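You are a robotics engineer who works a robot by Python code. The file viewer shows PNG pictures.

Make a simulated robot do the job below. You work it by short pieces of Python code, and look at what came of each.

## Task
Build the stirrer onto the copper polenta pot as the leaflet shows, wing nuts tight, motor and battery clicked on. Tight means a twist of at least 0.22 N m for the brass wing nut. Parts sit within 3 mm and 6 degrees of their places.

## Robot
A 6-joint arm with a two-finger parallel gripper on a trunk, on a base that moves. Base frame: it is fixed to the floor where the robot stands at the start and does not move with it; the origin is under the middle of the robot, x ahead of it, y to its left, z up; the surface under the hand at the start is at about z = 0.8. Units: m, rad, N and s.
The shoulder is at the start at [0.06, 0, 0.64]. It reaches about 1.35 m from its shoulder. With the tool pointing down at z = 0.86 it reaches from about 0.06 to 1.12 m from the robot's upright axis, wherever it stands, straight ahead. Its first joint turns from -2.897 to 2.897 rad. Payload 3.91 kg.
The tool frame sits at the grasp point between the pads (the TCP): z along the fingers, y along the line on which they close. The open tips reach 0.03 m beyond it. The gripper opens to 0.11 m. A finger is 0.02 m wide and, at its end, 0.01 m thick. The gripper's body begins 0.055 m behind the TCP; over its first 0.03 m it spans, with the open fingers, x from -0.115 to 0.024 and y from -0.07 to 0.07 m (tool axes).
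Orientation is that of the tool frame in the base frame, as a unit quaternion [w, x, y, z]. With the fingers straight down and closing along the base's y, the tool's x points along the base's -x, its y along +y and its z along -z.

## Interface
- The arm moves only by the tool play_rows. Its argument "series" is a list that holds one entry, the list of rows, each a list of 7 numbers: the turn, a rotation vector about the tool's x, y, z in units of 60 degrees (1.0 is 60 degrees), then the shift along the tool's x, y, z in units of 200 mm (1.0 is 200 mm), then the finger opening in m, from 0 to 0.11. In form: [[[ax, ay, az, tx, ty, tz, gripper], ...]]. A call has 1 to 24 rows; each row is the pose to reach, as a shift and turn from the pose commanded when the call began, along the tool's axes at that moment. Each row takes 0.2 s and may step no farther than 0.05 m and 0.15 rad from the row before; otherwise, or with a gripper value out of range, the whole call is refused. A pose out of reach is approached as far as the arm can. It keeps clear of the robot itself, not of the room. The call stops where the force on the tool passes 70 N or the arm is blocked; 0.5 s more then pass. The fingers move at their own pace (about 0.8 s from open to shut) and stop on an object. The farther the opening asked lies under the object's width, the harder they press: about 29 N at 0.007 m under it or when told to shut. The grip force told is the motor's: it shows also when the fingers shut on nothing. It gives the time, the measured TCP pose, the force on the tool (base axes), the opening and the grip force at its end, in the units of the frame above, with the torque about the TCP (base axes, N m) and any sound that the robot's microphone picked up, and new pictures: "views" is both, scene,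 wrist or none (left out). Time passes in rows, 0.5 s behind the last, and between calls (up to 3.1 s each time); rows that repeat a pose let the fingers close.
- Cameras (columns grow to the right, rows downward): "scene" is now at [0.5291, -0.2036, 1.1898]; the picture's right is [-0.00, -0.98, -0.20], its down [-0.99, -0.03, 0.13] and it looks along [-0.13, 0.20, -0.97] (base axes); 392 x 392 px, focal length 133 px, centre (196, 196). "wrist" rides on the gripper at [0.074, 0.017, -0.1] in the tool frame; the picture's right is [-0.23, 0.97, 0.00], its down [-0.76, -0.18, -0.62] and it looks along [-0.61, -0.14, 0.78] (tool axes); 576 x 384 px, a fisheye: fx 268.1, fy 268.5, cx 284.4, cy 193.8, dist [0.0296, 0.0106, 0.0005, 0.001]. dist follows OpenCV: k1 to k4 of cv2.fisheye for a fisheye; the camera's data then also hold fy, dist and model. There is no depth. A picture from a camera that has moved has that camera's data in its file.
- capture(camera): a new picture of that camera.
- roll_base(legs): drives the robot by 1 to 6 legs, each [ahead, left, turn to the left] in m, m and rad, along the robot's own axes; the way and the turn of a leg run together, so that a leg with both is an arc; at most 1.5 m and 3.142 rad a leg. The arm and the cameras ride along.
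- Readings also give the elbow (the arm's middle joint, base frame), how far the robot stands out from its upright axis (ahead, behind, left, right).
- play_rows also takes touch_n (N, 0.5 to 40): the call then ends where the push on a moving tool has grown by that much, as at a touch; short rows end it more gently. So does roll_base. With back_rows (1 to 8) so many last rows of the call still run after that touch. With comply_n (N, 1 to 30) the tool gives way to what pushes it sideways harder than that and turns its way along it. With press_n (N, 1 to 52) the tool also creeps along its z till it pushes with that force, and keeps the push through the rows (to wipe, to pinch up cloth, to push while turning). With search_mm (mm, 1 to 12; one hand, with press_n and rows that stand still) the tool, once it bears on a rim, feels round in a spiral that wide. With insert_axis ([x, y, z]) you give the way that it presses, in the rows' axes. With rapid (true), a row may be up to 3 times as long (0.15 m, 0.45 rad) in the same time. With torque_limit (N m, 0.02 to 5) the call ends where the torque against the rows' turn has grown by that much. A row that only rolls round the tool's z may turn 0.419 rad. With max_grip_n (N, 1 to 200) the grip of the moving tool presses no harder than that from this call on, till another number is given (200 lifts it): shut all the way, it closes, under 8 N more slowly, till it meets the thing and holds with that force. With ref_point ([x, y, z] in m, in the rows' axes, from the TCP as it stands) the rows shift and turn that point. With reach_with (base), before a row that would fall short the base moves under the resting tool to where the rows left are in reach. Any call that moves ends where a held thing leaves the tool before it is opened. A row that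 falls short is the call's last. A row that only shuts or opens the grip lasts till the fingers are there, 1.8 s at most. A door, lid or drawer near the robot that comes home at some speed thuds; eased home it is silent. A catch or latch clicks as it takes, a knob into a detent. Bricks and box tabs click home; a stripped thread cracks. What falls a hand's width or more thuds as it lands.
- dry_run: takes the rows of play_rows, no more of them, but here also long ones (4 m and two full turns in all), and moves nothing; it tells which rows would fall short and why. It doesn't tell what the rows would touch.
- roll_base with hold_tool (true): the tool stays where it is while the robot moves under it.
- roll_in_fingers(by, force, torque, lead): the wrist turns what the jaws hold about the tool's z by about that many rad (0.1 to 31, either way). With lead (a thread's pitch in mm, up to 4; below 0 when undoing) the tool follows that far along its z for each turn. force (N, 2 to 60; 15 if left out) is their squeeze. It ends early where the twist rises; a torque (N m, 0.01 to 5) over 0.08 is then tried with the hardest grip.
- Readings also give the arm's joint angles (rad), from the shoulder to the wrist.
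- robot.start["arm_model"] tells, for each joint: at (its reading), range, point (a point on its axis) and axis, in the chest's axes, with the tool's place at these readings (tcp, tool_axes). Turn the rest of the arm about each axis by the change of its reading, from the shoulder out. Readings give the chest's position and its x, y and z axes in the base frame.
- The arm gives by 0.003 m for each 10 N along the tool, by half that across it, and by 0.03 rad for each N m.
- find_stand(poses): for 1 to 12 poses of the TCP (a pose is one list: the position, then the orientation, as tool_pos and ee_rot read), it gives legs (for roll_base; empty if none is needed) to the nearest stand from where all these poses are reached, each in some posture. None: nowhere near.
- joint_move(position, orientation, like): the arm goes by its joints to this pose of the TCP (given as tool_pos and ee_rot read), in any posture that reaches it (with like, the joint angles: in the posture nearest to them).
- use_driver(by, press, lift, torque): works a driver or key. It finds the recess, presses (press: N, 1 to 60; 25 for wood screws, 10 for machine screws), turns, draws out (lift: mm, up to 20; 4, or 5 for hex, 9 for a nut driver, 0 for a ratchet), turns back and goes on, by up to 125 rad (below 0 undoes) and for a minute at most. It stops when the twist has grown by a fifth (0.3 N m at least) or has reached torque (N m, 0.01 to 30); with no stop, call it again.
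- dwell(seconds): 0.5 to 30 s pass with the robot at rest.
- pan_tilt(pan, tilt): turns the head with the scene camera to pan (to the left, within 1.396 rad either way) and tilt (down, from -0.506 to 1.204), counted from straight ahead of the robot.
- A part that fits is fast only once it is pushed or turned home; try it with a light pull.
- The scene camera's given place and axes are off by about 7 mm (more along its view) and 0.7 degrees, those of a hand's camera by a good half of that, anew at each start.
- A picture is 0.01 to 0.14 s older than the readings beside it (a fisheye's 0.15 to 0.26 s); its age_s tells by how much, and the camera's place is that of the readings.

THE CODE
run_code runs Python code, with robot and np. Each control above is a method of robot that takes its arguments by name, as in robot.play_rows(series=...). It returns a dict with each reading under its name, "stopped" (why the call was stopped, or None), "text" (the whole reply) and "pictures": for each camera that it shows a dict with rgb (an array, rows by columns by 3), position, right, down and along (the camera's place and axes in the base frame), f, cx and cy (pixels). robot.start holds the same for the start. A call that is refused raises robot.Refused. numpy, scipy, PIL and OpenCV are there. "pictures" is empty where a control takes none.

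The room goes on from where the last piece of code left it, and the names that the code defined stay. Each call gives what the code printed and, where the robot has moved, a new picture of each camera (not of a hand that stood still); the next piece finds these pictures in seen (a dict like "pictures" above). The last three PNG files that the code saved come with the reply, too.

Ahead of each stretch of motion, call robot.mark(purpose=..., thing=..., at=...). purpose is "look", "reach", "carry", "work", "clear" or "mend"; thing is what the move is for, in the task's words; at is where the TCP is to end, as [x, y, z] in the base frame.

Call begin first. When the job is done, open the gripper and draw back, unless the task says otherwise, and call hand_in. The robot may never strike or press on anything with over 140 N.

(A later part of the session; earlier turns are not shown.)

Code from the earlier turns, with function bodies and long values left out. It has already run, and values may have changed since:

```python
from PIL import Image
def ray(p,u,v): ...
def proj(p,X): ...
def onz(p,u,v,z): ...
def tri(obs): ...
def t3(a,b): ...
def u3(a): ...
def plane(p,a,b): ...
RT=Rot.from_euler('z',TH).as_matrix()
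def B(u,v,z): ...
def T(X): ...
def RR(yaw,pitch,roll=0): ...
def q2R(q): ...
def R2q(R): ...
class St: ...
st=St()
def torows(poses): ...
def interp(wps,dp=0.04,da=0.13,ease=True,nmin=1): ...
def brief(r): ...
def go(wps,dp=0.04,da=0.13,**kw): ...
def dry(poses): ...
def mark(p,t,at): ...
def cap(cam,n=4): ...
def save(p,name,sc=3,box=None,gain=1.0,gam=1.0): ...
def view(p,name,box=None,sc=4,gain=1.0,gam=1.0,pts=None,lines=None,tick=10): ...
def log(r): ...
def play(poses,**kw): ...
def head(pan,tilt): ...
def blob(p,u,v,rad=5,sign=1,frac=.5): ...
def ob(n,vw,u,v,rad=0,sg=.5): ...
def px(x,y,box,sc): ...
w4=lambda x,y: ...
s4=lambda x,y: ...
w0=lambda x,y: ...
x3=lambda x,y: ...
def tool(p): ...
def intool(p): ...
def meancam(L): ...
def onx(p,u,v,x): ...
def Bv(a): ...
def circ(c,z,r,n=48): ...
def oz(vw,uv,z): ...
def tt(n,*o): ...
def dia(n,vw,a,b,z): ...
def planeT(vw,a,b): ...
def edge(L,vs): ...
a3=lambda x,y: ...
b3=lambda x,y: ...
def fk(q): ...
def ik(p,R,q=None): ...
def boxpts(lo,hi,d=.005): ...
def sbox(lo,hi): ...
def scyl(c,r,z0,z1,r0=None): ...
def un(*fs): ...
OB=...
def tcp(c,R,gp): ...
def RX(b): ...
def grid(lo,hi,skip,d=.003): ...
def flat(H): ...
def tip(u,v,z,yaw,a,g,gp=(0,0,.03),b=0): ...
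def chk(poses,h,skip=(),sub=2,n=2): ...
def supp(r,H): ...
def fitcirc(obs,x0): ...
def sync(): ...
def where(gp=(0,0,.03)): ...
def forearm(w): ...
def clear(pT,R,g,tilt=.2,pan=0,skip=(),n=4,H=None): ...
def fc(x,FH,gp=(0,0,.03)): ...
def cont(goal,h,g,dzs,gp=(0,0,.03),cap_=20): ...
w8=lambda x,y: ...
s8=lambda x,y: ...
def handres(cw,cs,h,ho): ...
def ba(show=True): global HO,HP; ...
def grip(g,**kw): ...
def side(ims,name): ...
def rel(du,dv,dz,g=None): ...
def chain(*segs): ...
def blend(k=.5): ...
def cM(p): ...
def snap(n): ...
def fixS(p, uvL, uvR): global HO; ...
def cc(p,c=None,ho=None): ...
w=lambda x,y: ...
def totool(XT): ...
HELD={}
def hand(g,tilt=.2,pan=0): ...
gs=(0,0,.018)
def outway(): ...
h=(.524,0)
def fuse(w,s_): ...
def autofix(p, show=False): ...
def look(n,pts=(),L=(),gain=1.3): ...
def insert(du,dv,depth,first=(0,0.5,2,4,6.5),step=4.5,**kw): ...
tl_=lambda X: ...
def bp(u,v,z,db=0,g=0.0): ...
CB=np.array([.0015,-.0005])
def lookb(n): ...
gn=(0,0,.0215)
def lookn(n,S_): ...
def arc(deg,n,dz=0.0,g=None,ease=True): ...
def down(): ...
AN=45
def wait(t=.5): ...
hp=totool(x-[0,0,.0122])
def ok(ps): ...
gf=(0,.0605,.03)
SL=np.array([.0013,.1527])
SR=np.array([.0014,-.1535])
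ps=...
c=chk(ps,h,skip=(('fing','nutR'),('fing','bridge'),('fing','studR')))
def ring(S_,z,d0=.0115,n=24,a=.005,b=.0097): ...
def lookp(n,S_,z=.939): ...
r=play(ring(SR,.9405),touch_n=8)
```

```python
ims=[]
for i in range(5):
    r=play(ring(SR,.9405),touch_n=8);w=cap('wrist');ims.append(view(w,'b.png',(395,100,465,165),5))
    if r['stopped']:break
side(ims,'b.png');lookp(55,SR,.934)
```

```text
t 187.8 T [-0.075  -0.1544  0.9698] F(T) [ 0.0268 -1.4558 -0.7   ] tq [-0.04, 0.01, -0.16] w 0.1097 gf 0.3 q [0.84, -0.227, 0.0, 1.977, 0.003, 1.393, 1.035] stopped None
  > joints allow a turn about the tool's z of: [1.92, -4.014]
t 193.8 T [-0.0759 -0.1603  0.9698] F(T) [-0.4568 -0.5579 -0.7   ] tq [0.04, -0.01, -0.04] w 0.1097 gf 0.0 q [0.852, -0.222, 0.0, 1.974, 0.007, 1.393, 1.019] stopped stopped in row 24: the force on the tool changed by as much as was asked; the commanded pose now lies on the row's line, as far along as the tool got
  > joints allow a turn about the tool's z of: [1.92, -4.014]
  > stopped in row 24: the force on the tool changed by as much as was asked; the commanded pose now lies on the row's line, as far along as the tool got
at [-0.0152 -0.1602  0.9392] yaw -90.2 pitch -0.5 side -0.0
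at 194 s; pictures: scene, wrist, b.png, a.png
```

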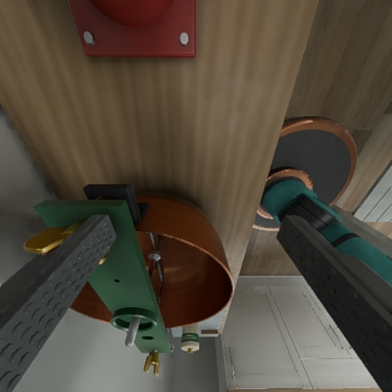

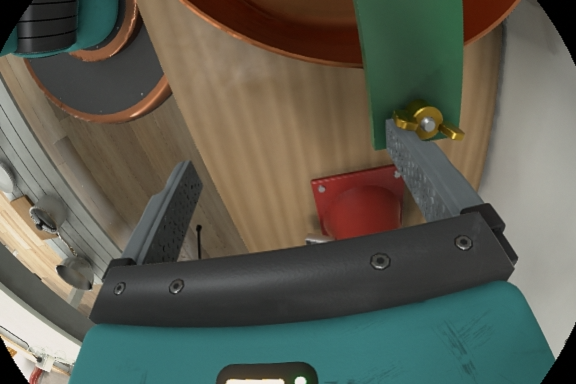

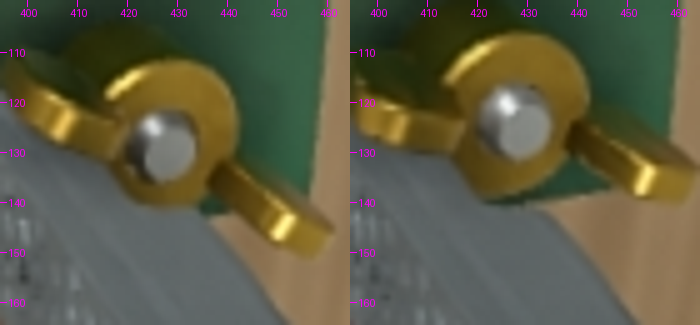

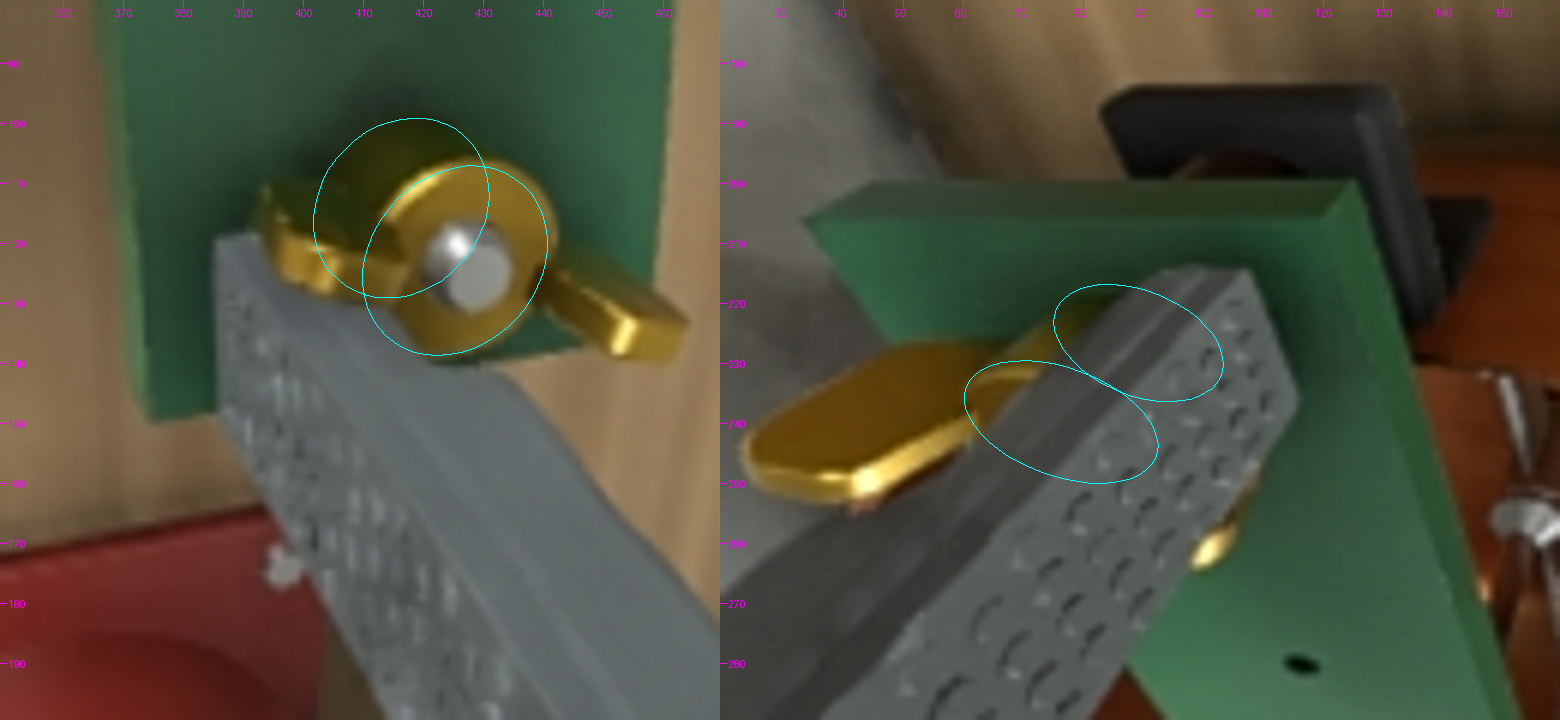

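```python
a_=oz('W55',px(300,268,(350,80),6),.953);b_=oz('W55',px(648,338,(350,80),6),.953);WR=np.degrees(np.arctan2(*(b_-a_)[1::-1]));print('wing R',WR)
sync()
ps=chain(([tip(-.024,-.163,.945,-90,0,.11,gf),tip(-.035,-.155,.968,-90,0,.11,gf)],dict(dp=.015,ease=False)),([tip(-.035,.12,.972,-90,0,.11,gf)],dict(ease=False)),([tip(SL[0]-.026,SL[1]-.002,.962,-90,0,.11,gf),tip(SL[0]-.021,SL[1]-.002,.942,-90,0,.11,gf)],dict(dp=.018)))
c=chk(ps,h,skip=(('fing','nutR'),('fing','nutL'),('fing','bridge')))
if c>3 and ok(ps+ring(SL,.9415)[::4]):
    mark('work','wing nut',ps[-1][0]);play(ps);wait();lookp(56,SL);Image.open('a.png').save('c.png');sync()
    ims=[]
    for i in range(5):
        r=play(ring(SL,.9405),touch_n=8);w=cap('wrist');ims.append(view(w,'b.png',(395,95,465,165),5))
        if r['stopped']:break
    side(ims,'b.png');lookp(57,SL,.934)
```

```text
wing R -19.299249677937727
15 rows; clearance [(12.6, 'fing', 'studL', 14), (12.9, 'fing', 'studR', 0), (28.0, 'fing', 'paddle', 6), (30.9, 'fing', 'pot', 14), (33.8, 'fing', 'earR', 0)]
t 197.8 T [-0.0829  0.1504  0.9712] F(T) [ 0.5208 -0.6773 -0.1   ] tq [0.02, 0.04, -0.01] w 0.1097 gf 0.2 q [0.122, -0.344, 0.0, 2.063, -0.002, 1.421, 1.742] stopped None
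  > joints allow a turn about the tool's z of: [1.222, -4.712]
at [-0.0223  0.1505  0.9414] yaw -89.9 pitch 0.2 side -0.1
t 204.2 T [-0.074   0.1523  0.9712] F(T) [-0.762  -2.6381 -0.2   ] tq [-0.03, 0.03, -0.15] w 0.1097 gf 0.0 q [0.117, -0.328, 0.0, 2.054, -0.003, 1.417, 1.752] stopped None
  > joints allow a turn about the tool's z of: [1.222, -4.712]
t 209.9 T [-0.0743  0.1533  0.9707] F(T) [ 0.4069 -2.699  -0.2   ] tq [-0.06, 0.03, -0.19] w 0.1097 gf 0.1 q [0.117, -0.328, 0.0, 2.056, -0.003, 1.415, 1.752] stopped None
  > joints allow a turn about the tool's z of: [1.222, -4.712]
t 215.6 T [-0.0723  0.1377  0.9698] F(T) [ 0.3959 -0.6109 -1.2   ] tq [0.02, -0.02, 0.01] w 0.1097 gf 0.0 q [0.157, -0.328, 0.0, 2.054, -0.002, 1.415, 1.709] stopped stopped in row 23: the force on the tool changed by as much as was asked; the commanded pose now lies on the row's line, as far along as the tool got
  > joints allow a turn about the tool's z of: [1.222, -4.712]
  > stopped in row 23: the force on the tool changed by as much as was asked; the commanded pose now lies on the row's line, as far along as the tool got
at [-0.0119  0.1378  0.9405] yaw -90.0 pitch 0.1 side -0.1
at 216 s; pictures: scene, wrist, c.png, b.png, a.png
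```

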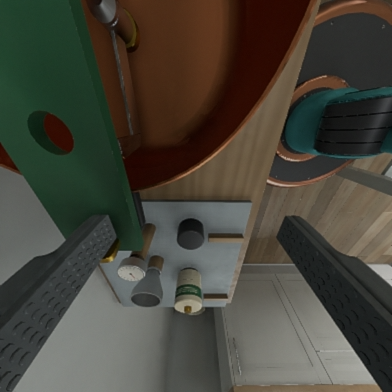

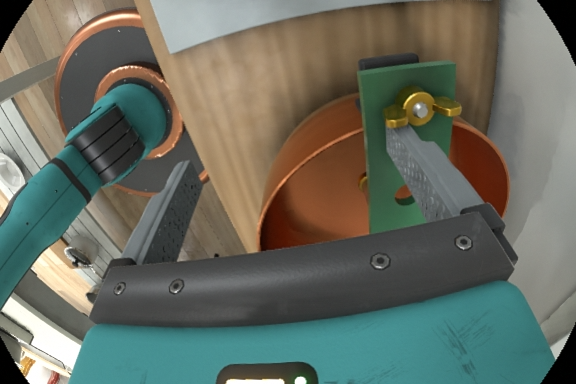

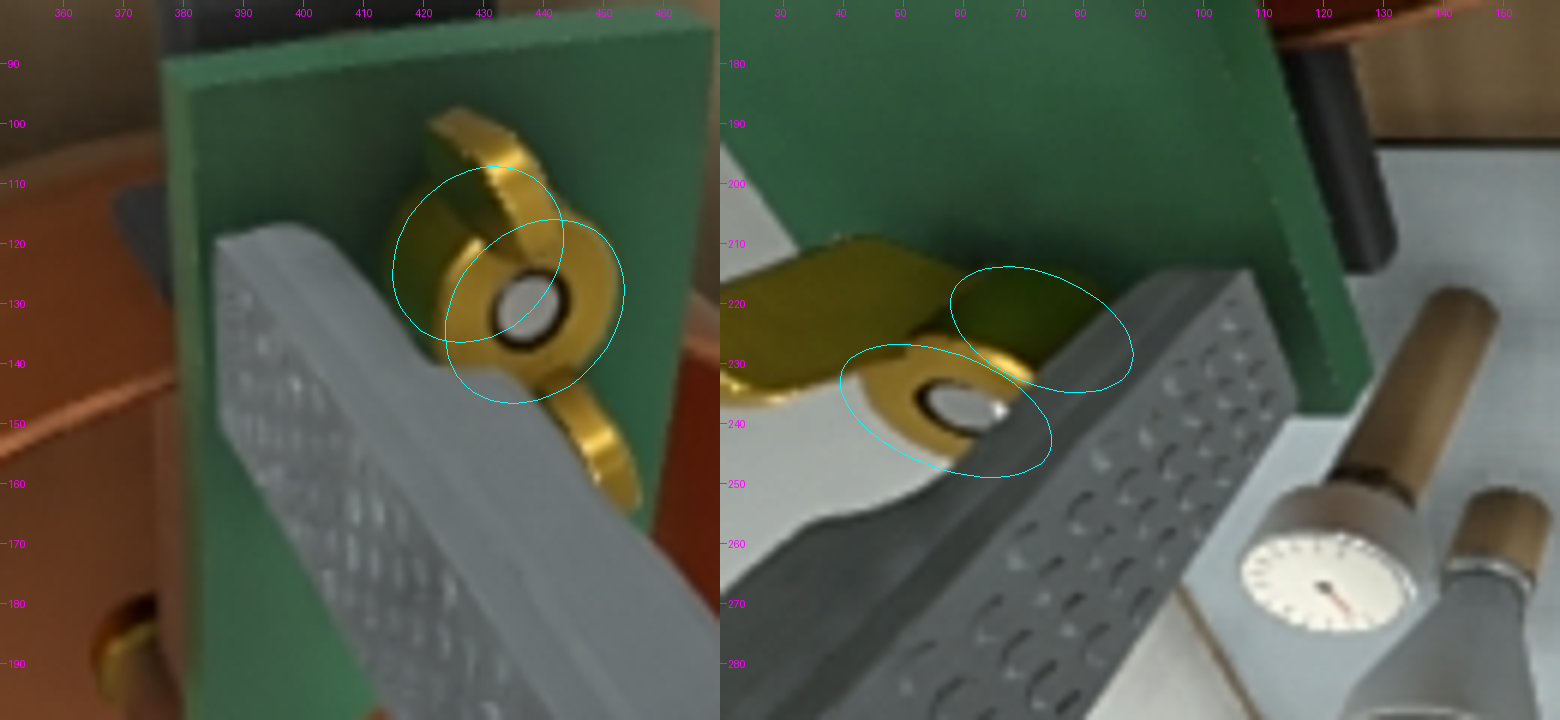

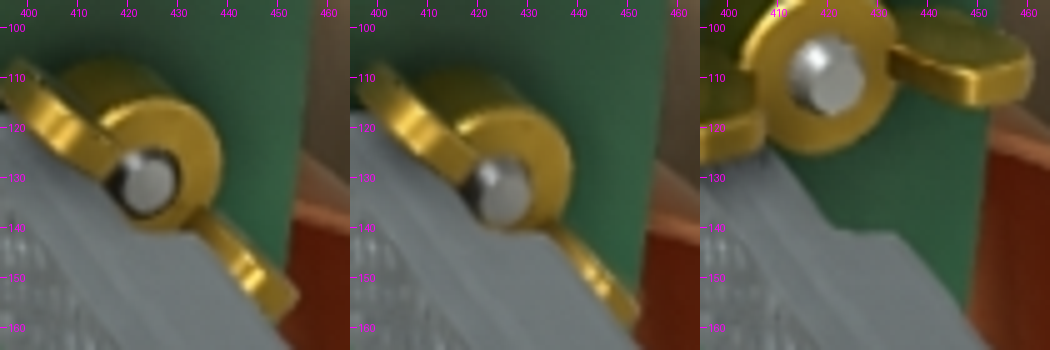

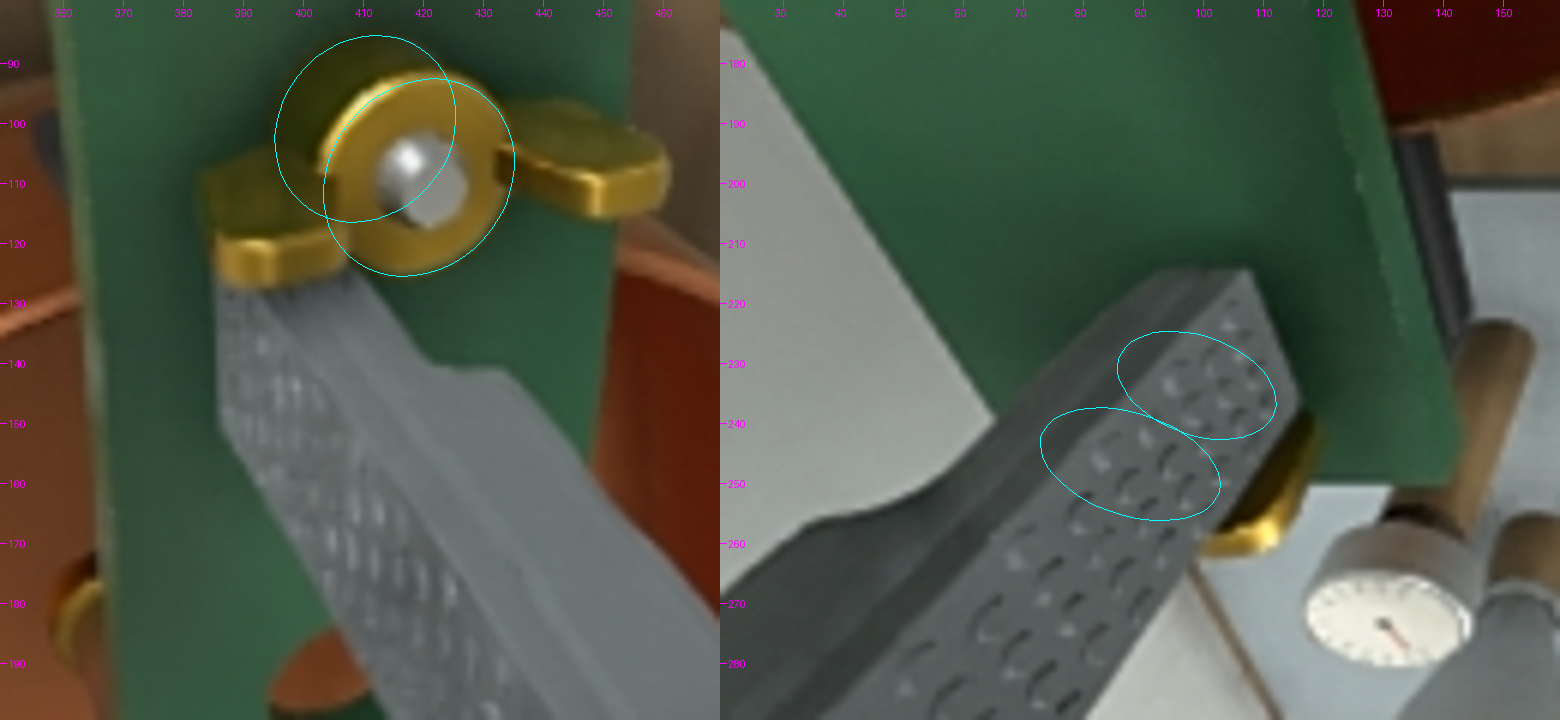

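```python
a_=oz('W57',px(265,265,(350,80),6),.953);b_=oz('W57',px(610,197,(350,80),6),.953);WL=np.degrees(np.arctan2(*(b_-a_)[1::-1]));print('wing L',WL)
sync();AN=46;g=.034;YW=WL-15
ps=chain(([tip(-.016,.132,.946,-90,0,.11,gf),tip(-.025,.133,.972,-90,0,.11,gf)],dict(dp=.015,ease=False)),([tip(-.055,.145,.985,-55,28,.07,gn),tip(SL[0]-.012,SL[1],.977,YW,AN,g,gn)],{}),([tip(*SL,.9495,YW,AN,g,gn)],dict(dp=.012)))
c=chk(ps,h,skip=(('fing','nutL'),('fing','bridge')))
def lookt(n,S_):
    w,s_=snap(n);c=where(gn);L=[circ(S_,z,.0093) for z in(.934,.946)]
    side([view(cc(w),'a.png',(240,105,330,195),7,lines=L),view(cc(s_),'a.png',(160,190,240,280),7,gain=1.3,gam=.8)],'a.png');return c
if c>3 and ok(ps):
    mark('reach','wing nut',ps[-1][0]);play(ps[:-4]);wait();c=lookt(58,SL);sync()
    play(interp([tip(*SL,.9492,YW,AN,g,gn)],dp=.005),touch_n=3);lookt(59,SL)
```

```text
wing L 3.0670936562918403
21 rows; clearance [(10.0, 'fing', 'studL', 0), (22.4, 'head', 'shelf', 20), (31.8, 'fing', 'pot', 0), (55.1, 'fing', 'shelf', 4)]
t 219.6 T [-0.0264  0.1553  0.9928] F(T) [ 0.1328  0.2497 -0.3   ] tq [0.03, -0.02, 0.01] w 0.0333 gf 0.1 q [-0.035, -0.478, 0.0, 2.229, -0.567, 0.745, 0.831] stopped None
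  > joints allow a turn about the tool's z of: [2.094, -3.84]
at [-0.0117  0.1527  0.9779] yaw -11.9 pitch 46.0 side 0.4
t 222.1 T [-0.0145  0.1556  0.9627] F(T) [-0.2418  0.4489  0.1   ] tq [-0.03, 0.0, 0.03] w 0.0333 gf 0.1 q [-0.031, -0.445, 0.0, 2.26, -0.616, 0.7, 0.89] stopped None
  > joints allow a turn about the tool's z of: [2.094, -3.84]
at [0.001  0.1528 0.9484] yaw -11.8 pitch 45.9 side -0.4
at 222 s; pictures: scene, wrist, a.png
```

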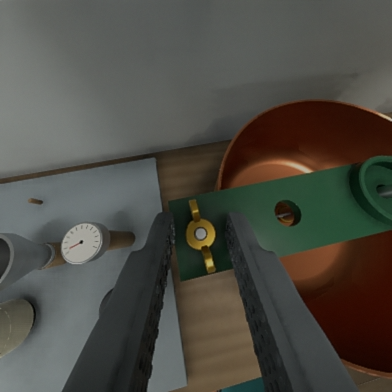

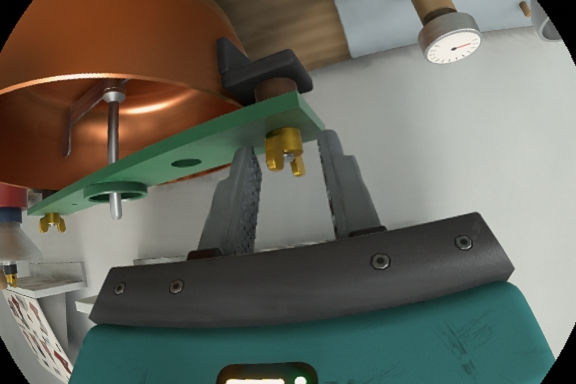

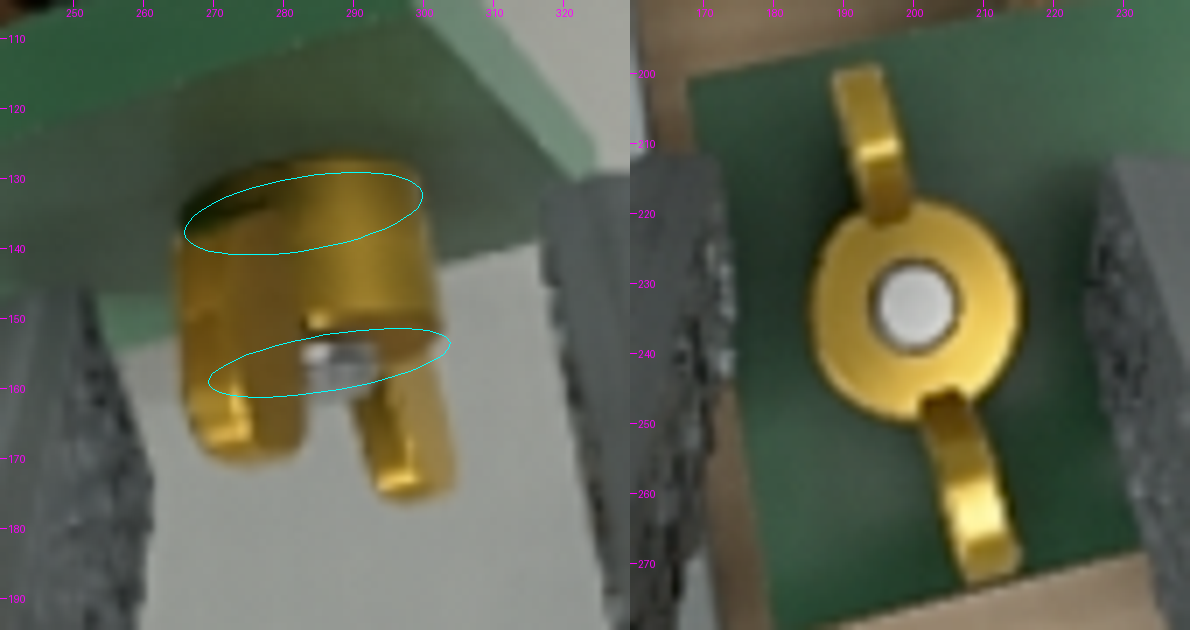

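```python
def tq(r,S_):
    F=np.array(r.get('mean force',r['ft_force']));d=np.array(r['tool_pos'])-Bv([*S_,.945]);t=np.array(r['torque'])+np.cross(d,F);print('   twist about stud %.3f'%t[2],'F',F@RT);return t[2]
sync();hp=totool([*SL,.942]);hp[1]=0;print(hp)
mark('work','wing nut',st.p)
r=play([rel(0,0,0,0.0)]*3,max_grip_n=200);tq(r,SL)
r=play(arc(-40,24,-.1),torque_limit=.3);tq(r,SL);lookt(60,SL)
```

```text
[0.0044 0.     0.0262]
t 223.0 T [-0.0147  0.1557  0.9627] F(T) [-0.5177 -1.7268  0.9   ] tq [-0.01, 0.06, -0.03] w 0.0176 gf 29.4 q [-0.033, -0.447, 0.0, 2.264, -0.63, 0.696, 0.901] stopped None
  > mean force: [-0.2, -1.11, 0.22]
  > joints allow a turn about the tool's z of: [2.094, -3.84]
   twist about stud -0.013 F [ 0.1333 -1.12    0.22  ]
t 226.7 T [-0.0131  0.1603  0.9633] F(T) [-1.1738 -2.6594  0.8   ] tq [0.05, -0.08, 0.07] w 0.0179 gf 28.4 q [-0.122, -0.394, 0.0, 2.229, -0.791, 0.904, 1.272] stopped stopped in row 10: the torque grew by the amount asked; the commanded pose is now the measured one
  > joints allow a turn about the tool's z of: [1.745, -4.189]
  > stopped in row 10: the torque grew by the amount asked; the commanded pose is now the measured one
   twist about stud 0.117 F [-1.1738 -2.6594  0.8   ]
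at [0.0009 0.1529 0.9486] yaw -27.3 pitch 45.9 side 0.3
at 227 s; pictures: scene, wrist, a.png
```

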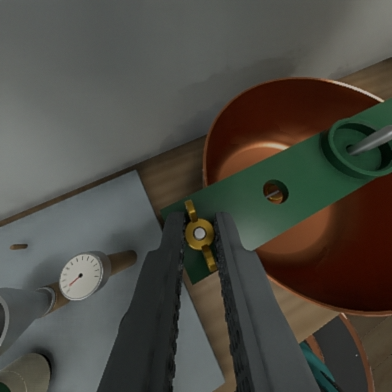

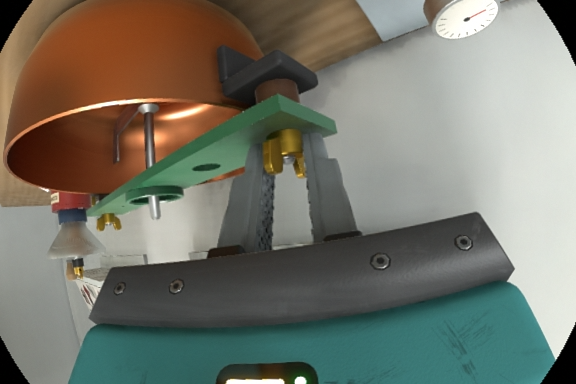

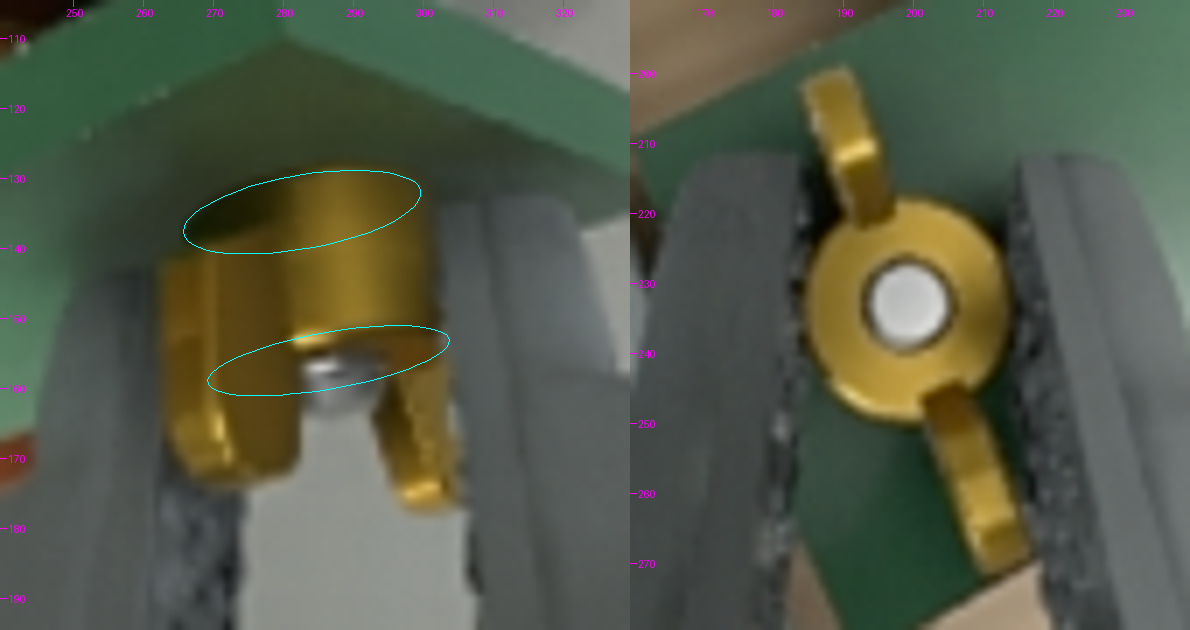

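```python
def snug(S_,goal=.31,n=6):
    for i in range(n):
        a=arc(-1.5,2,ease=False);r=play(a+a[-1:]*3,quiet=True);t=tq(r,S_)
        if 'heard' in r['text']:print(r['text'].split('heard')[1][:40])
        if t>=goal or r['stopped']:break
    return t
snug(SL);lookt(61,SL)
```

```text
twist about stud 0.360 F [ 0.4205 -1.6491  0.75  ]
at [0.0009 0.1529 0.9488] yaw -28.2 pitch 45.9 side 0.5
at 228 s; pictures: scene, wrist, a.png
```

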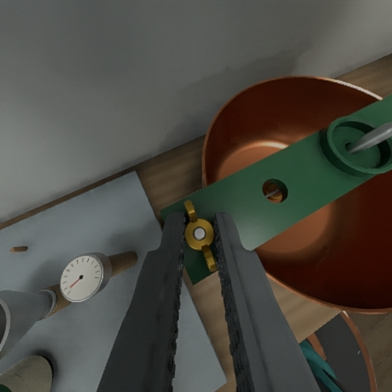

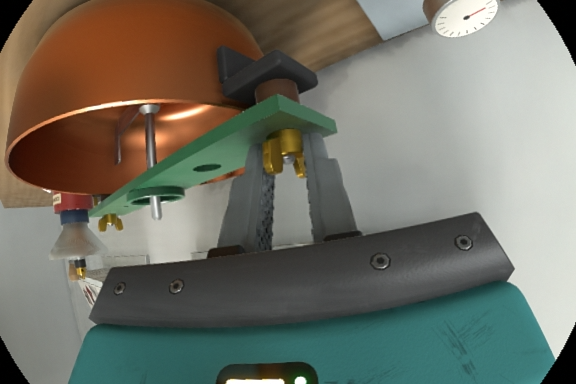

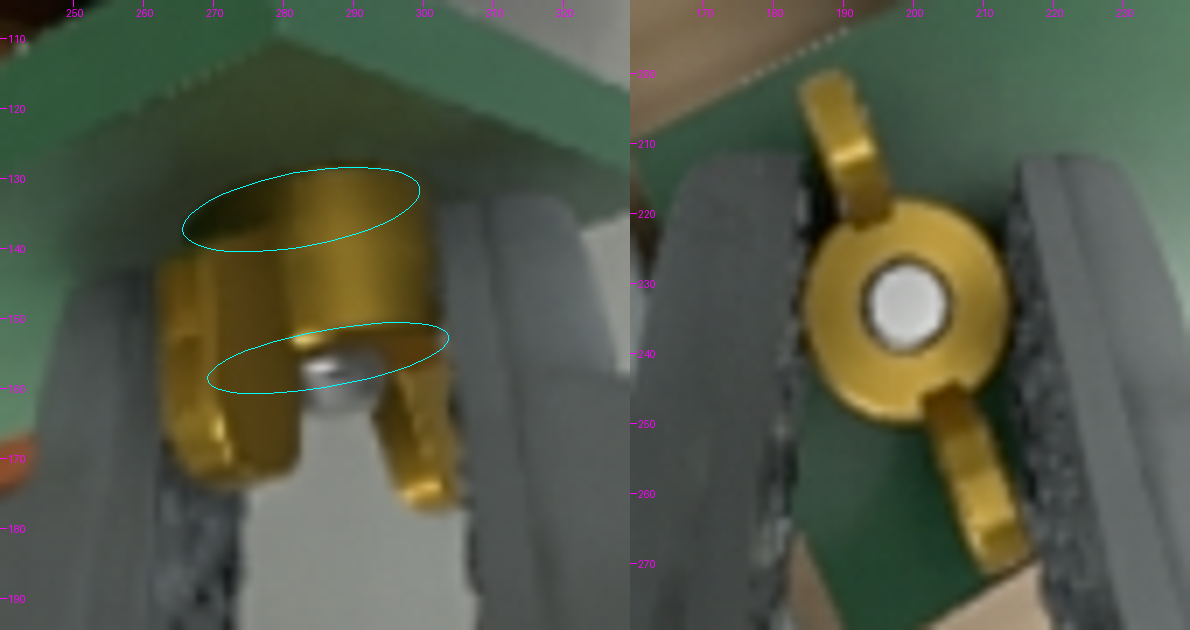

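```python
g=.034;YW=WR-16;blend(.5)
ps=[rel(0,0,0,g)];st.g=g
ps+=chain(([tip(-.015,.158,.972,-28,AN,g,gn)],dict(dp=.018,ease=False)),([tip(-.05,.12,.98,-30,AN,g,gn),tip(-.05,-.11,.98,YW,AN,g,gn),tip(SR[0]-.012,SR[1]+.006,.976,YW,AN,g,gn)],{}))
c=chk(ps,h,skip=(('fing','nutL'),('fing','nutR'),('fing','bridge')))
if c>3 and ok(ps):
    mark('clear','wing nut',ps[2][0]);play(ps[:1],quiet=True)
    mark('reach','wing nut',tip(*SR,.9492,YW,AN,g,gn)[0]);play(ps[1:]);c=lookt(62,SR);sync()
    play(interp([tip(*SR,.9488,YW,AN,g,gn)],dp=.005),touch_n=3);lookt(63,SR)
```

```text
13 rows; clearance [(11.7, 'fing', 'studL', 1), (15.9, 'head', 'shelf', 0), (20.1, 'fing', 'studR', 12), (28.5, 'fing', 'paddle', 8), (53.9, 'fing', 'pot', 5)]
t 231.3 T [-0.0236 -0.1407  0.9925] F(T) [-0.162  -0.1541 -0.7   ] tq [0.01, -0.02, 0.02] w 0.0339 gf 0.1 q [0.693, -0.408, 0.0, 2.183, -0.29, 0.595, 0.398] stopped None
  > joints allow a turn about the tool's z of: [2.618, -3.316]
at [-0.0111 -0.1492  0.978 ] yaw -35.3 pitch 46.0 side -0.1
t 233.3 T [-0.0118 -0.142   0.9636] F(T) [-0.3454  0.1035 -0.2   ] tq [0.01, -0.04, 0.01] w 0.0339 gf 0.1 q [0.688, -0.377, 0.0, 2.218, -0.33, 0.534, 0.447] stopped None
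  > joints allow a turn about the tool's z of: [2.443, -3.491]
at [ 0.0008 -0.1514  0.9487] yaw -35.3 pitch 46.0 side -0.3
at 233 s; pictures: scene, wrist, a.png
```

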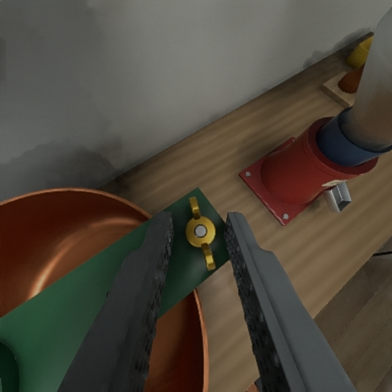

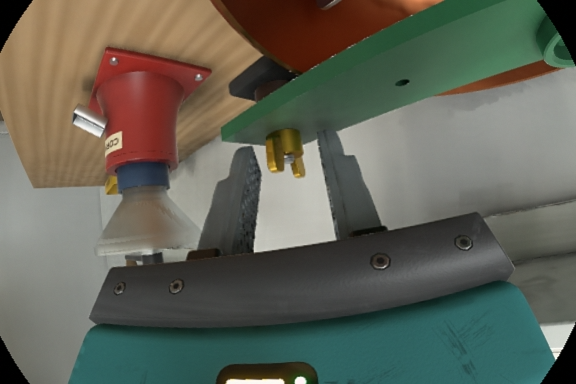

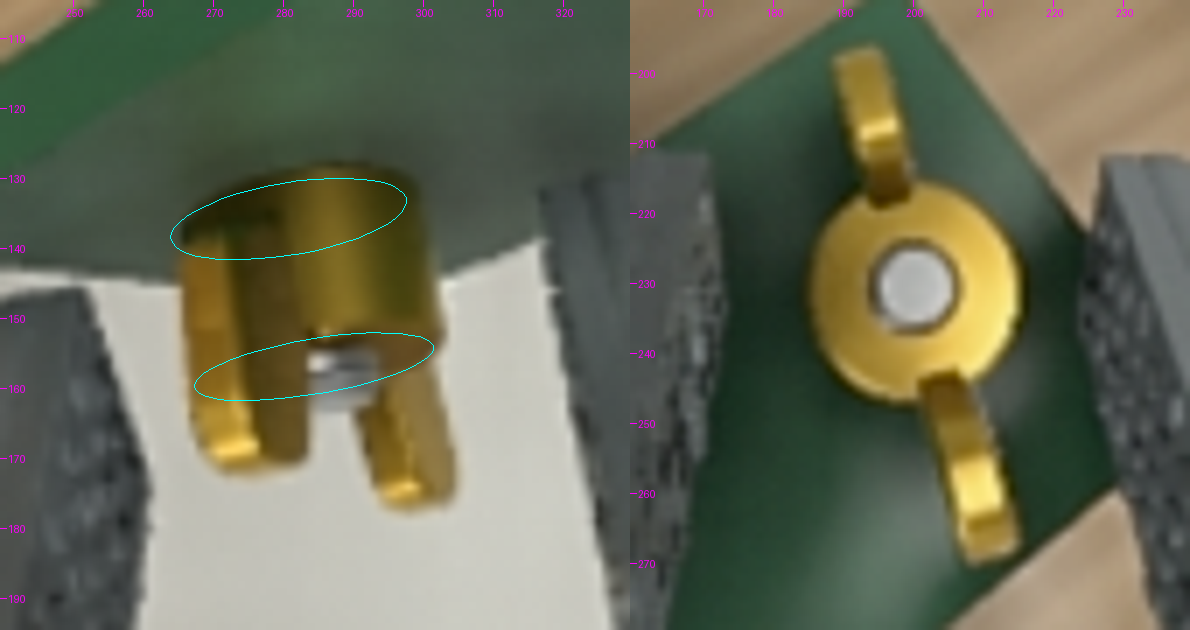

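```python
sync();hp=totool([*SR,.942]);hp[1]=0;print(hp)
mark('work','wing nut',st.p);ps=arc(-32,20,-.1);chk(ps,h,skip=(('fing','nutR'),('fing','bridge'),('fing','studR')))
r=play([rel(0,0,0,0.0)]*3,max_grip_n=200);tq(r,SR)
r=play(arc(-32,20,-.1),torque_limit=.3);tq(r,SR)
snug(SR);lookt(64,SR)
```

```text
[0.0036 0.     0.0274]
20 rows; clearance [(5.4, 'head', 'shelf', 18), (14.3, 'body', 'shelf', 19), (22.5, 'fing', 'pot', 0)]
t 234.2 T [-0.0121 -0.1424  0.9636] F(T) [-1.0014 -0.829   1.1   ] tq [-0.07, 0.0, -0.03] w 0.0177 gf 29.1 q [0.688, -0.377, 0.0, 2.218, -0.332, 0.536, 0.447] stopped None
  > mean force: [-0.25, -0.8, 0.45]
  > joints allow a turn about the tool's z of: [2.443, -3.491]
   twist about stud -0.019 F [-0.0052 -0.8381  0.45  ]
t 237.3 T [-0.0088 -0.1407  0.9641] F(T) [ 2.3804 -0.9453  2.    ] tq [0.04, -0.04, 0.03] w 0.0177 gf 28.8 q [0.576, -0.342, 0.0, 2.194, -0.698, 0.717, 1.035] stopped stopped in row 12: the torque grew by the amount asked; the commanded pose is now the measured one
  > joints allow a turn about the tool's z of: [1.92, -4.014]
  > stopped in row 12: the torque grew by the amount asked; the commanded pose is now the measured one
   twist about stud 0.009 F [ 2.3804 -0.9453  2.    ]
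   twist about stud 0.339 F [ 0.894 -2.069  1.4  ]
at [ 0.0008 -0.1525  0.949 ] yaw -53.4 pitch 46.2 side 0.5
at 238 s; pictures: scene, wrist, a.png
```

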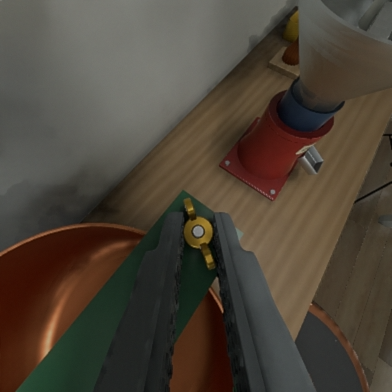

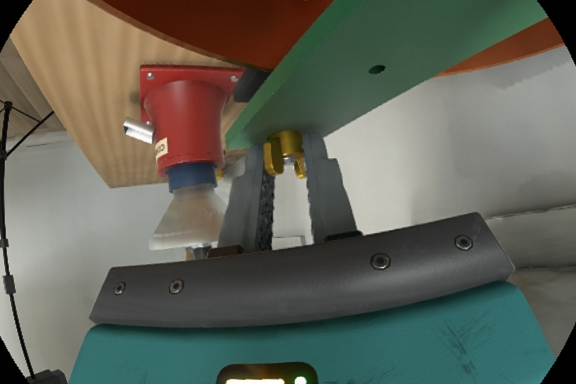

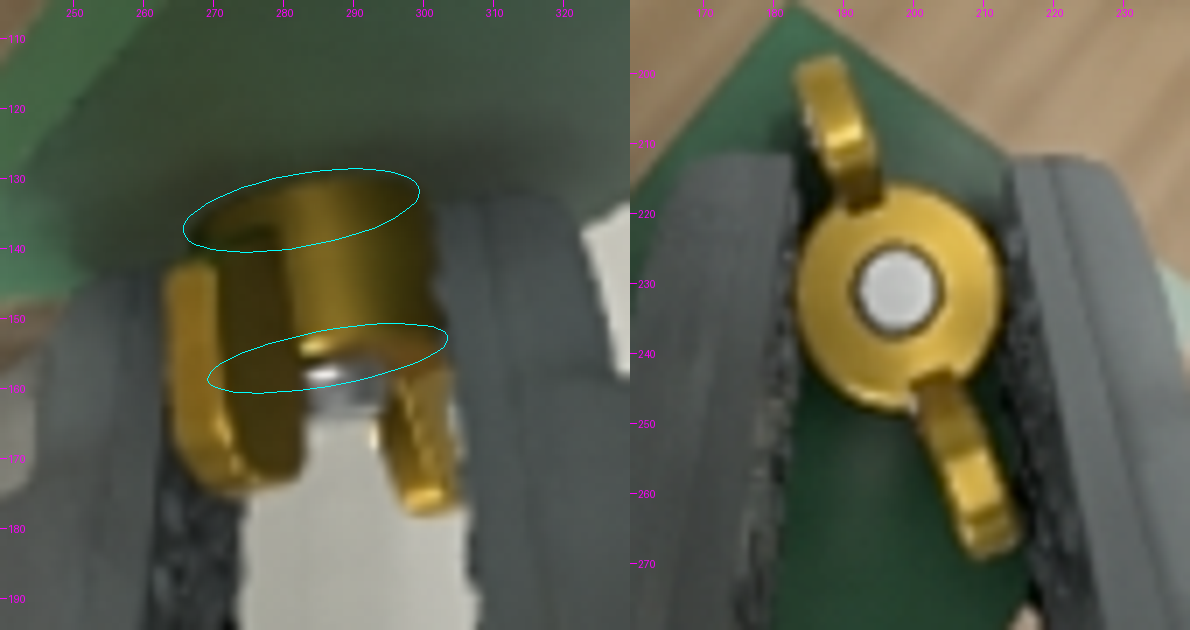

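```python
g=.034;blend(.5);A=42;PC=np.array([.0290,.4262,.833])
for yaw in(-45,-55,-65,-75,-85):print(yaw,clear(T(tip(*PC[:2],.832,yaw,A,g,gs)[0]),RR(yaw,A),g,*h,skip=('coup',),n=3))
YW=-70
ps=[rel(0,0,0,g)];st.g=g
ps+=chain(([tip(-.012,-.143,.973,-53,AN,g,gn)],dict(dp=.018,ease=False)),([tip(-.05,-.1,.985,-50,45,g,gn),tip(-.05,.25,.985,-55,A,g,gs),tip(.012,.42,.95,YW,A,g,gs),tip(.027,.43,.89,YW,A,g,gs)],{}),([tip(*PC[:2],.858,YW,A,g,gs)],dict(dp=.025)))
c=chk(ps,h,skip=(('fing','nutR'),('fing','bridge')))
if c>3 and ok(ps):
    mark('clear','wing nut',ps[2][0]);play(ps[:1],quiet=True)
    mark('reach','coupling',tip(*PC[:2],.832,YW,A,g,gs)[0]);play(ps[1:]);wait()
    W65,S65=snap(65);where(gs);L=[circ(PC,z,.0107) for z in(.811,.833)]
    side([view(cc(W65),'a.png',(220,70,360,210),6,lines=L),view(cc(S65),'a.png',(150,190,250,280),9,gain=1.5)],'a.png')
```

```text
-45 [(-8.5, 'body', 'motor'), (4.4, 'fing', 'tray'), (9.5, 'fing', 'motor')]
-55 [(-0.9, 'body', 'motor'), (4.4, 'fing', 'tray'), (10.4, 'fing', 'table')]
-65 [(4.4, 'fing', 'tray'), (9.5, 'body', 'motor'), (10.4, 'fing', 'table')]
-75 [(4.4, 'fing', 'tray'), (10.4, 'fing', 'table'), (18.3, 'head', 'funnel')]
-85 [(4.4, 'fing', 'tray'), (10.4, 'fing', 'table'), (19.5, 'head', 'funnel')]
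24 rows; clearance [(8.4, 'head', 'shelf', 0), (9.8, 'fing', 'coup', 23), (11.4, 'fing', 'studR', 1), (13.3, 'fing', 'funnel', 22), (14.5, 'fing', 'nutL', 10)]
t 244.1 T [0.0259 0.4397 0.8687] F(T) [ 0.2924 -0.9563 -0.7   ] tq [0.0, 0.01, 0.0] w 0.0339 gf 0.0 q [-0.527, 0.169, 0.0, 1.843, -0.634, 1.534, 2.21] stopped None
  > joints allow a turn about the tool's z of: [0.698, -5.061]
at [0.0303 0.4282 0.8558] yaw -69.9 pitch 42.0 side -0.4
at 245 s; pictures: scene, wrist, a.png
```

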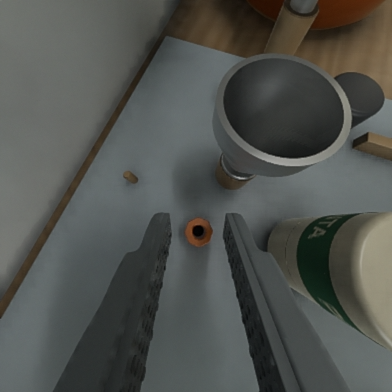

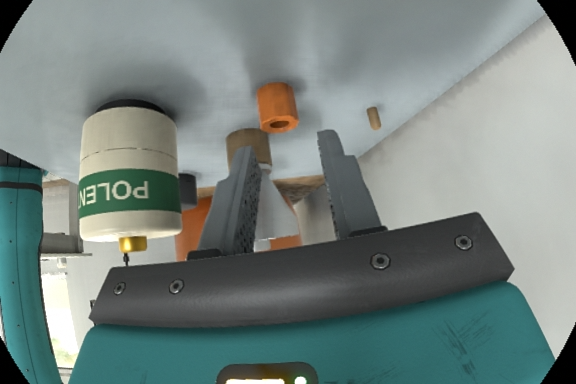

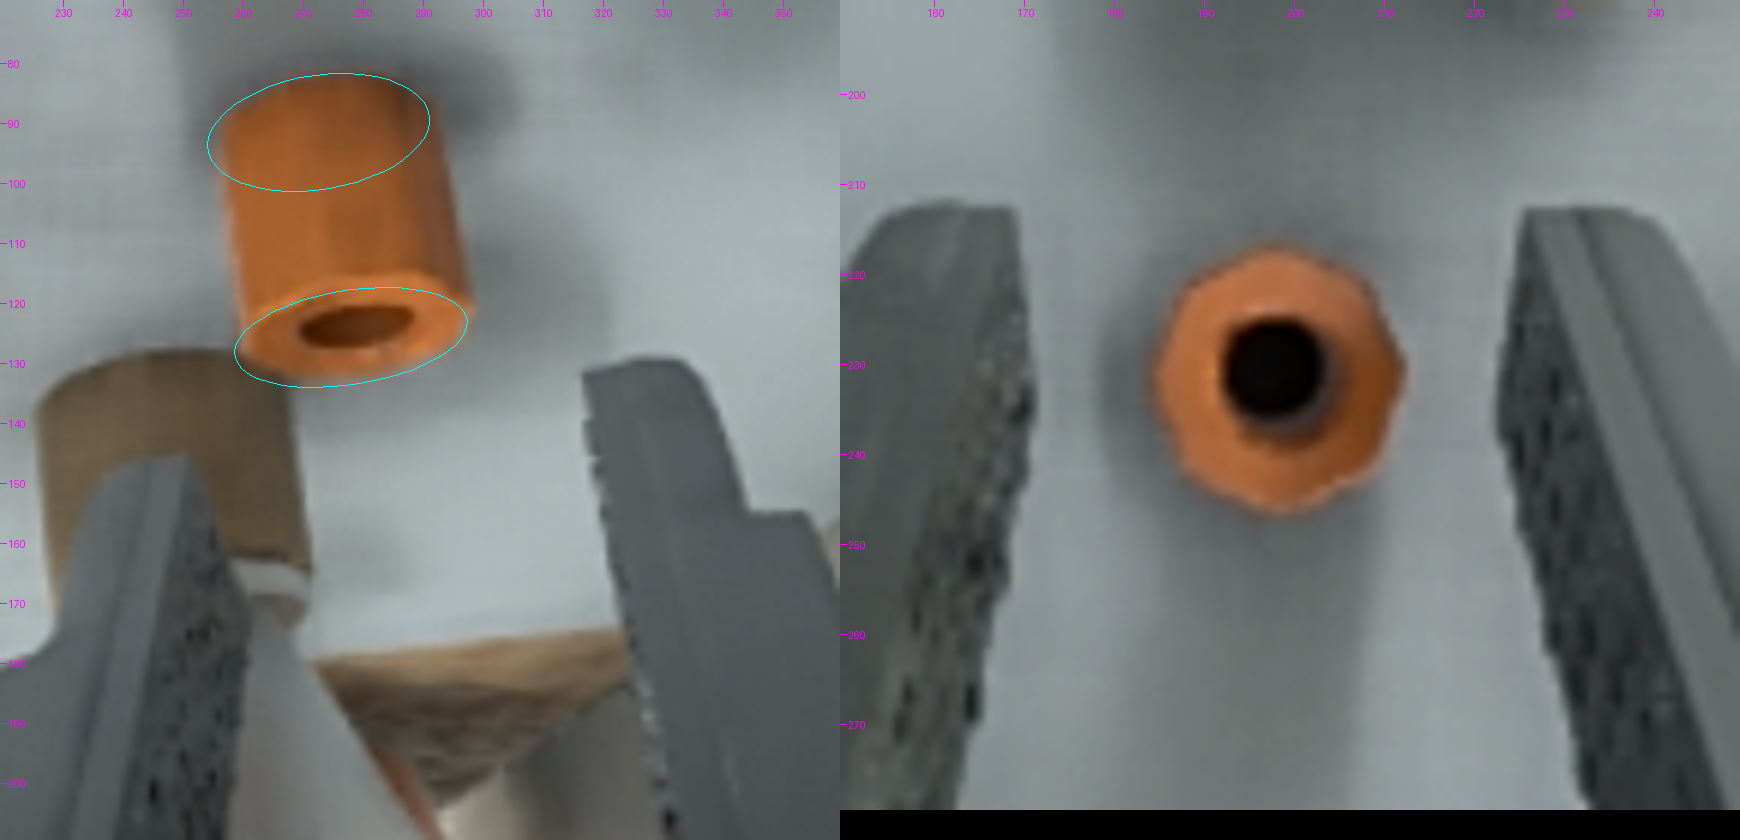

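```python
print(fixS(S65,(169.1,212.3),(225.4,212.3)))
x=tt('coup',('W65',px(356,327,(220,70),6)),('S65',px(1280-840,381,(150,190),9)))
sync();YW=-89
ps=interp([tip(x[0],x[1],x[2]+.012,YW,A,.032,gs),tip(x[0],x[1],x[2]-.0005,YW,A,.032,gs)],dp=.005,da=.1);c=chk(ps,h,skip=('coup',))
if c>3 and ok(ps):
    play(ps,touch_n=3);play([rel(0,0,0,0.0)]*2,max_grip_n=15)
    W66,S66=snap(66);where(gs)
    side([view(cc(W66),'b.png',(240,110,340,200),6),view(cc(S66),'b.png',(150,190,250,280),6,gain=1.5)],'b.png')
    hp=totool(x-[0,0,.0215]);hp[1]=.0;print(hp);OB.pop('coup');g=0.0
    HELD.update(w=.021,pts=totool(boxpts(x-[.01,.01,.0215],x+[.01,.01,0])));blend(.7)
    ps=chain(([tip(.029,.43,.87,-85,A,g,hp),tip(.015,.42,.925,-72,A,g,hp),tip(-.045,.25,.975,-30,A,g,hp),tip(-.045,.06,.977,-3,A,g,hp),tip(-.02,.008,.973,0,A,g,hp)],{}),([tip(*CB,.963,0,A,g,hp)],dict(dp=.012)))
    c=chk(ps,h,skip=(('held','tray'),('held','table'),('held','paddle')))
    if c>3 and .017<st.r['width']<.024 and ok(ps):
        mark('carry','coupling',tip(*CB,.938,0,A,g,hp)[0]);play(ps);wait();c=look(67,L=[circ(CB,.957,.005),circ(CB,.934,.005)])
```

```text
[-0.0009  0.0086]
coup [0.0296 0.4257 0.8315] [[-0.2, 0.0], [-0.1, -0.0]]
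7 rows; clearance [(18.9, 'fing', 'funnel', 0), (18.9, 'head', 'funnel', 6), (27.0, 'fing', 'motor', 0)]
t 246.6 T [0.0302 0.4366 0.844 ] F(T) [-1.1396 -0.0347  0.7   ] tq [-0.01, 0.0, 0.01] w 0.0339 gf 0.0 q [-0.483, 0.243, 0.0, 1.796, -0.51, 1.648, 2.442] stopped None
  > joints allow a turn about the tool's z of: [0.524, -5.411]
t 247.9 T [0.03   0.4365 0.8444] F(T) [ 0.0956  0.0292 -0.6   ] tq [-0.05, 0.02, 0.0] w 0.0212 gf 13.0 q [-0.483, 0.241, 0.0, 1.796, -0.506, 1.646, 2.44] stopped None
  > mean force: [0.03, -0.19, 0.43]
  > joints allow a turn about the tool's z of: [0.524, -5.411]
at [0.0303 0.4248 0.8311] yaw -89.1 pitch 41.9 side -0.0
[0.0149 0.     0.033 ]
21 rows; clearance [(8.9, 'fing', 'paddle', 20), (14.3, 'head', 'shelf', 20), (20.3, 'fing', 'funnel', 1), (21.6, 'held', 'nutL', 12), (22.8, 'held', 'funnel', 2)]
t 252.6 T [-0.0085 -0.0013  0.9979] F(T) [-0.1645 -1.5142 -0.2   ] tq [-0.01, -0.02, 0.0] w 0.0212 gf 13.3 q [0.552, -0.447, 0.0, 2.182, 0.267, 0.707, -0.396] stopped None
  > joints allow a turn about the tool's z of: [3.316, -2.618]
at [ 0.002  -0.0011  0.9635] yaw -0.0 pitch 42.1 side 0.1
at 253 s; pictures: scene, wrist, b.png, a.png
```

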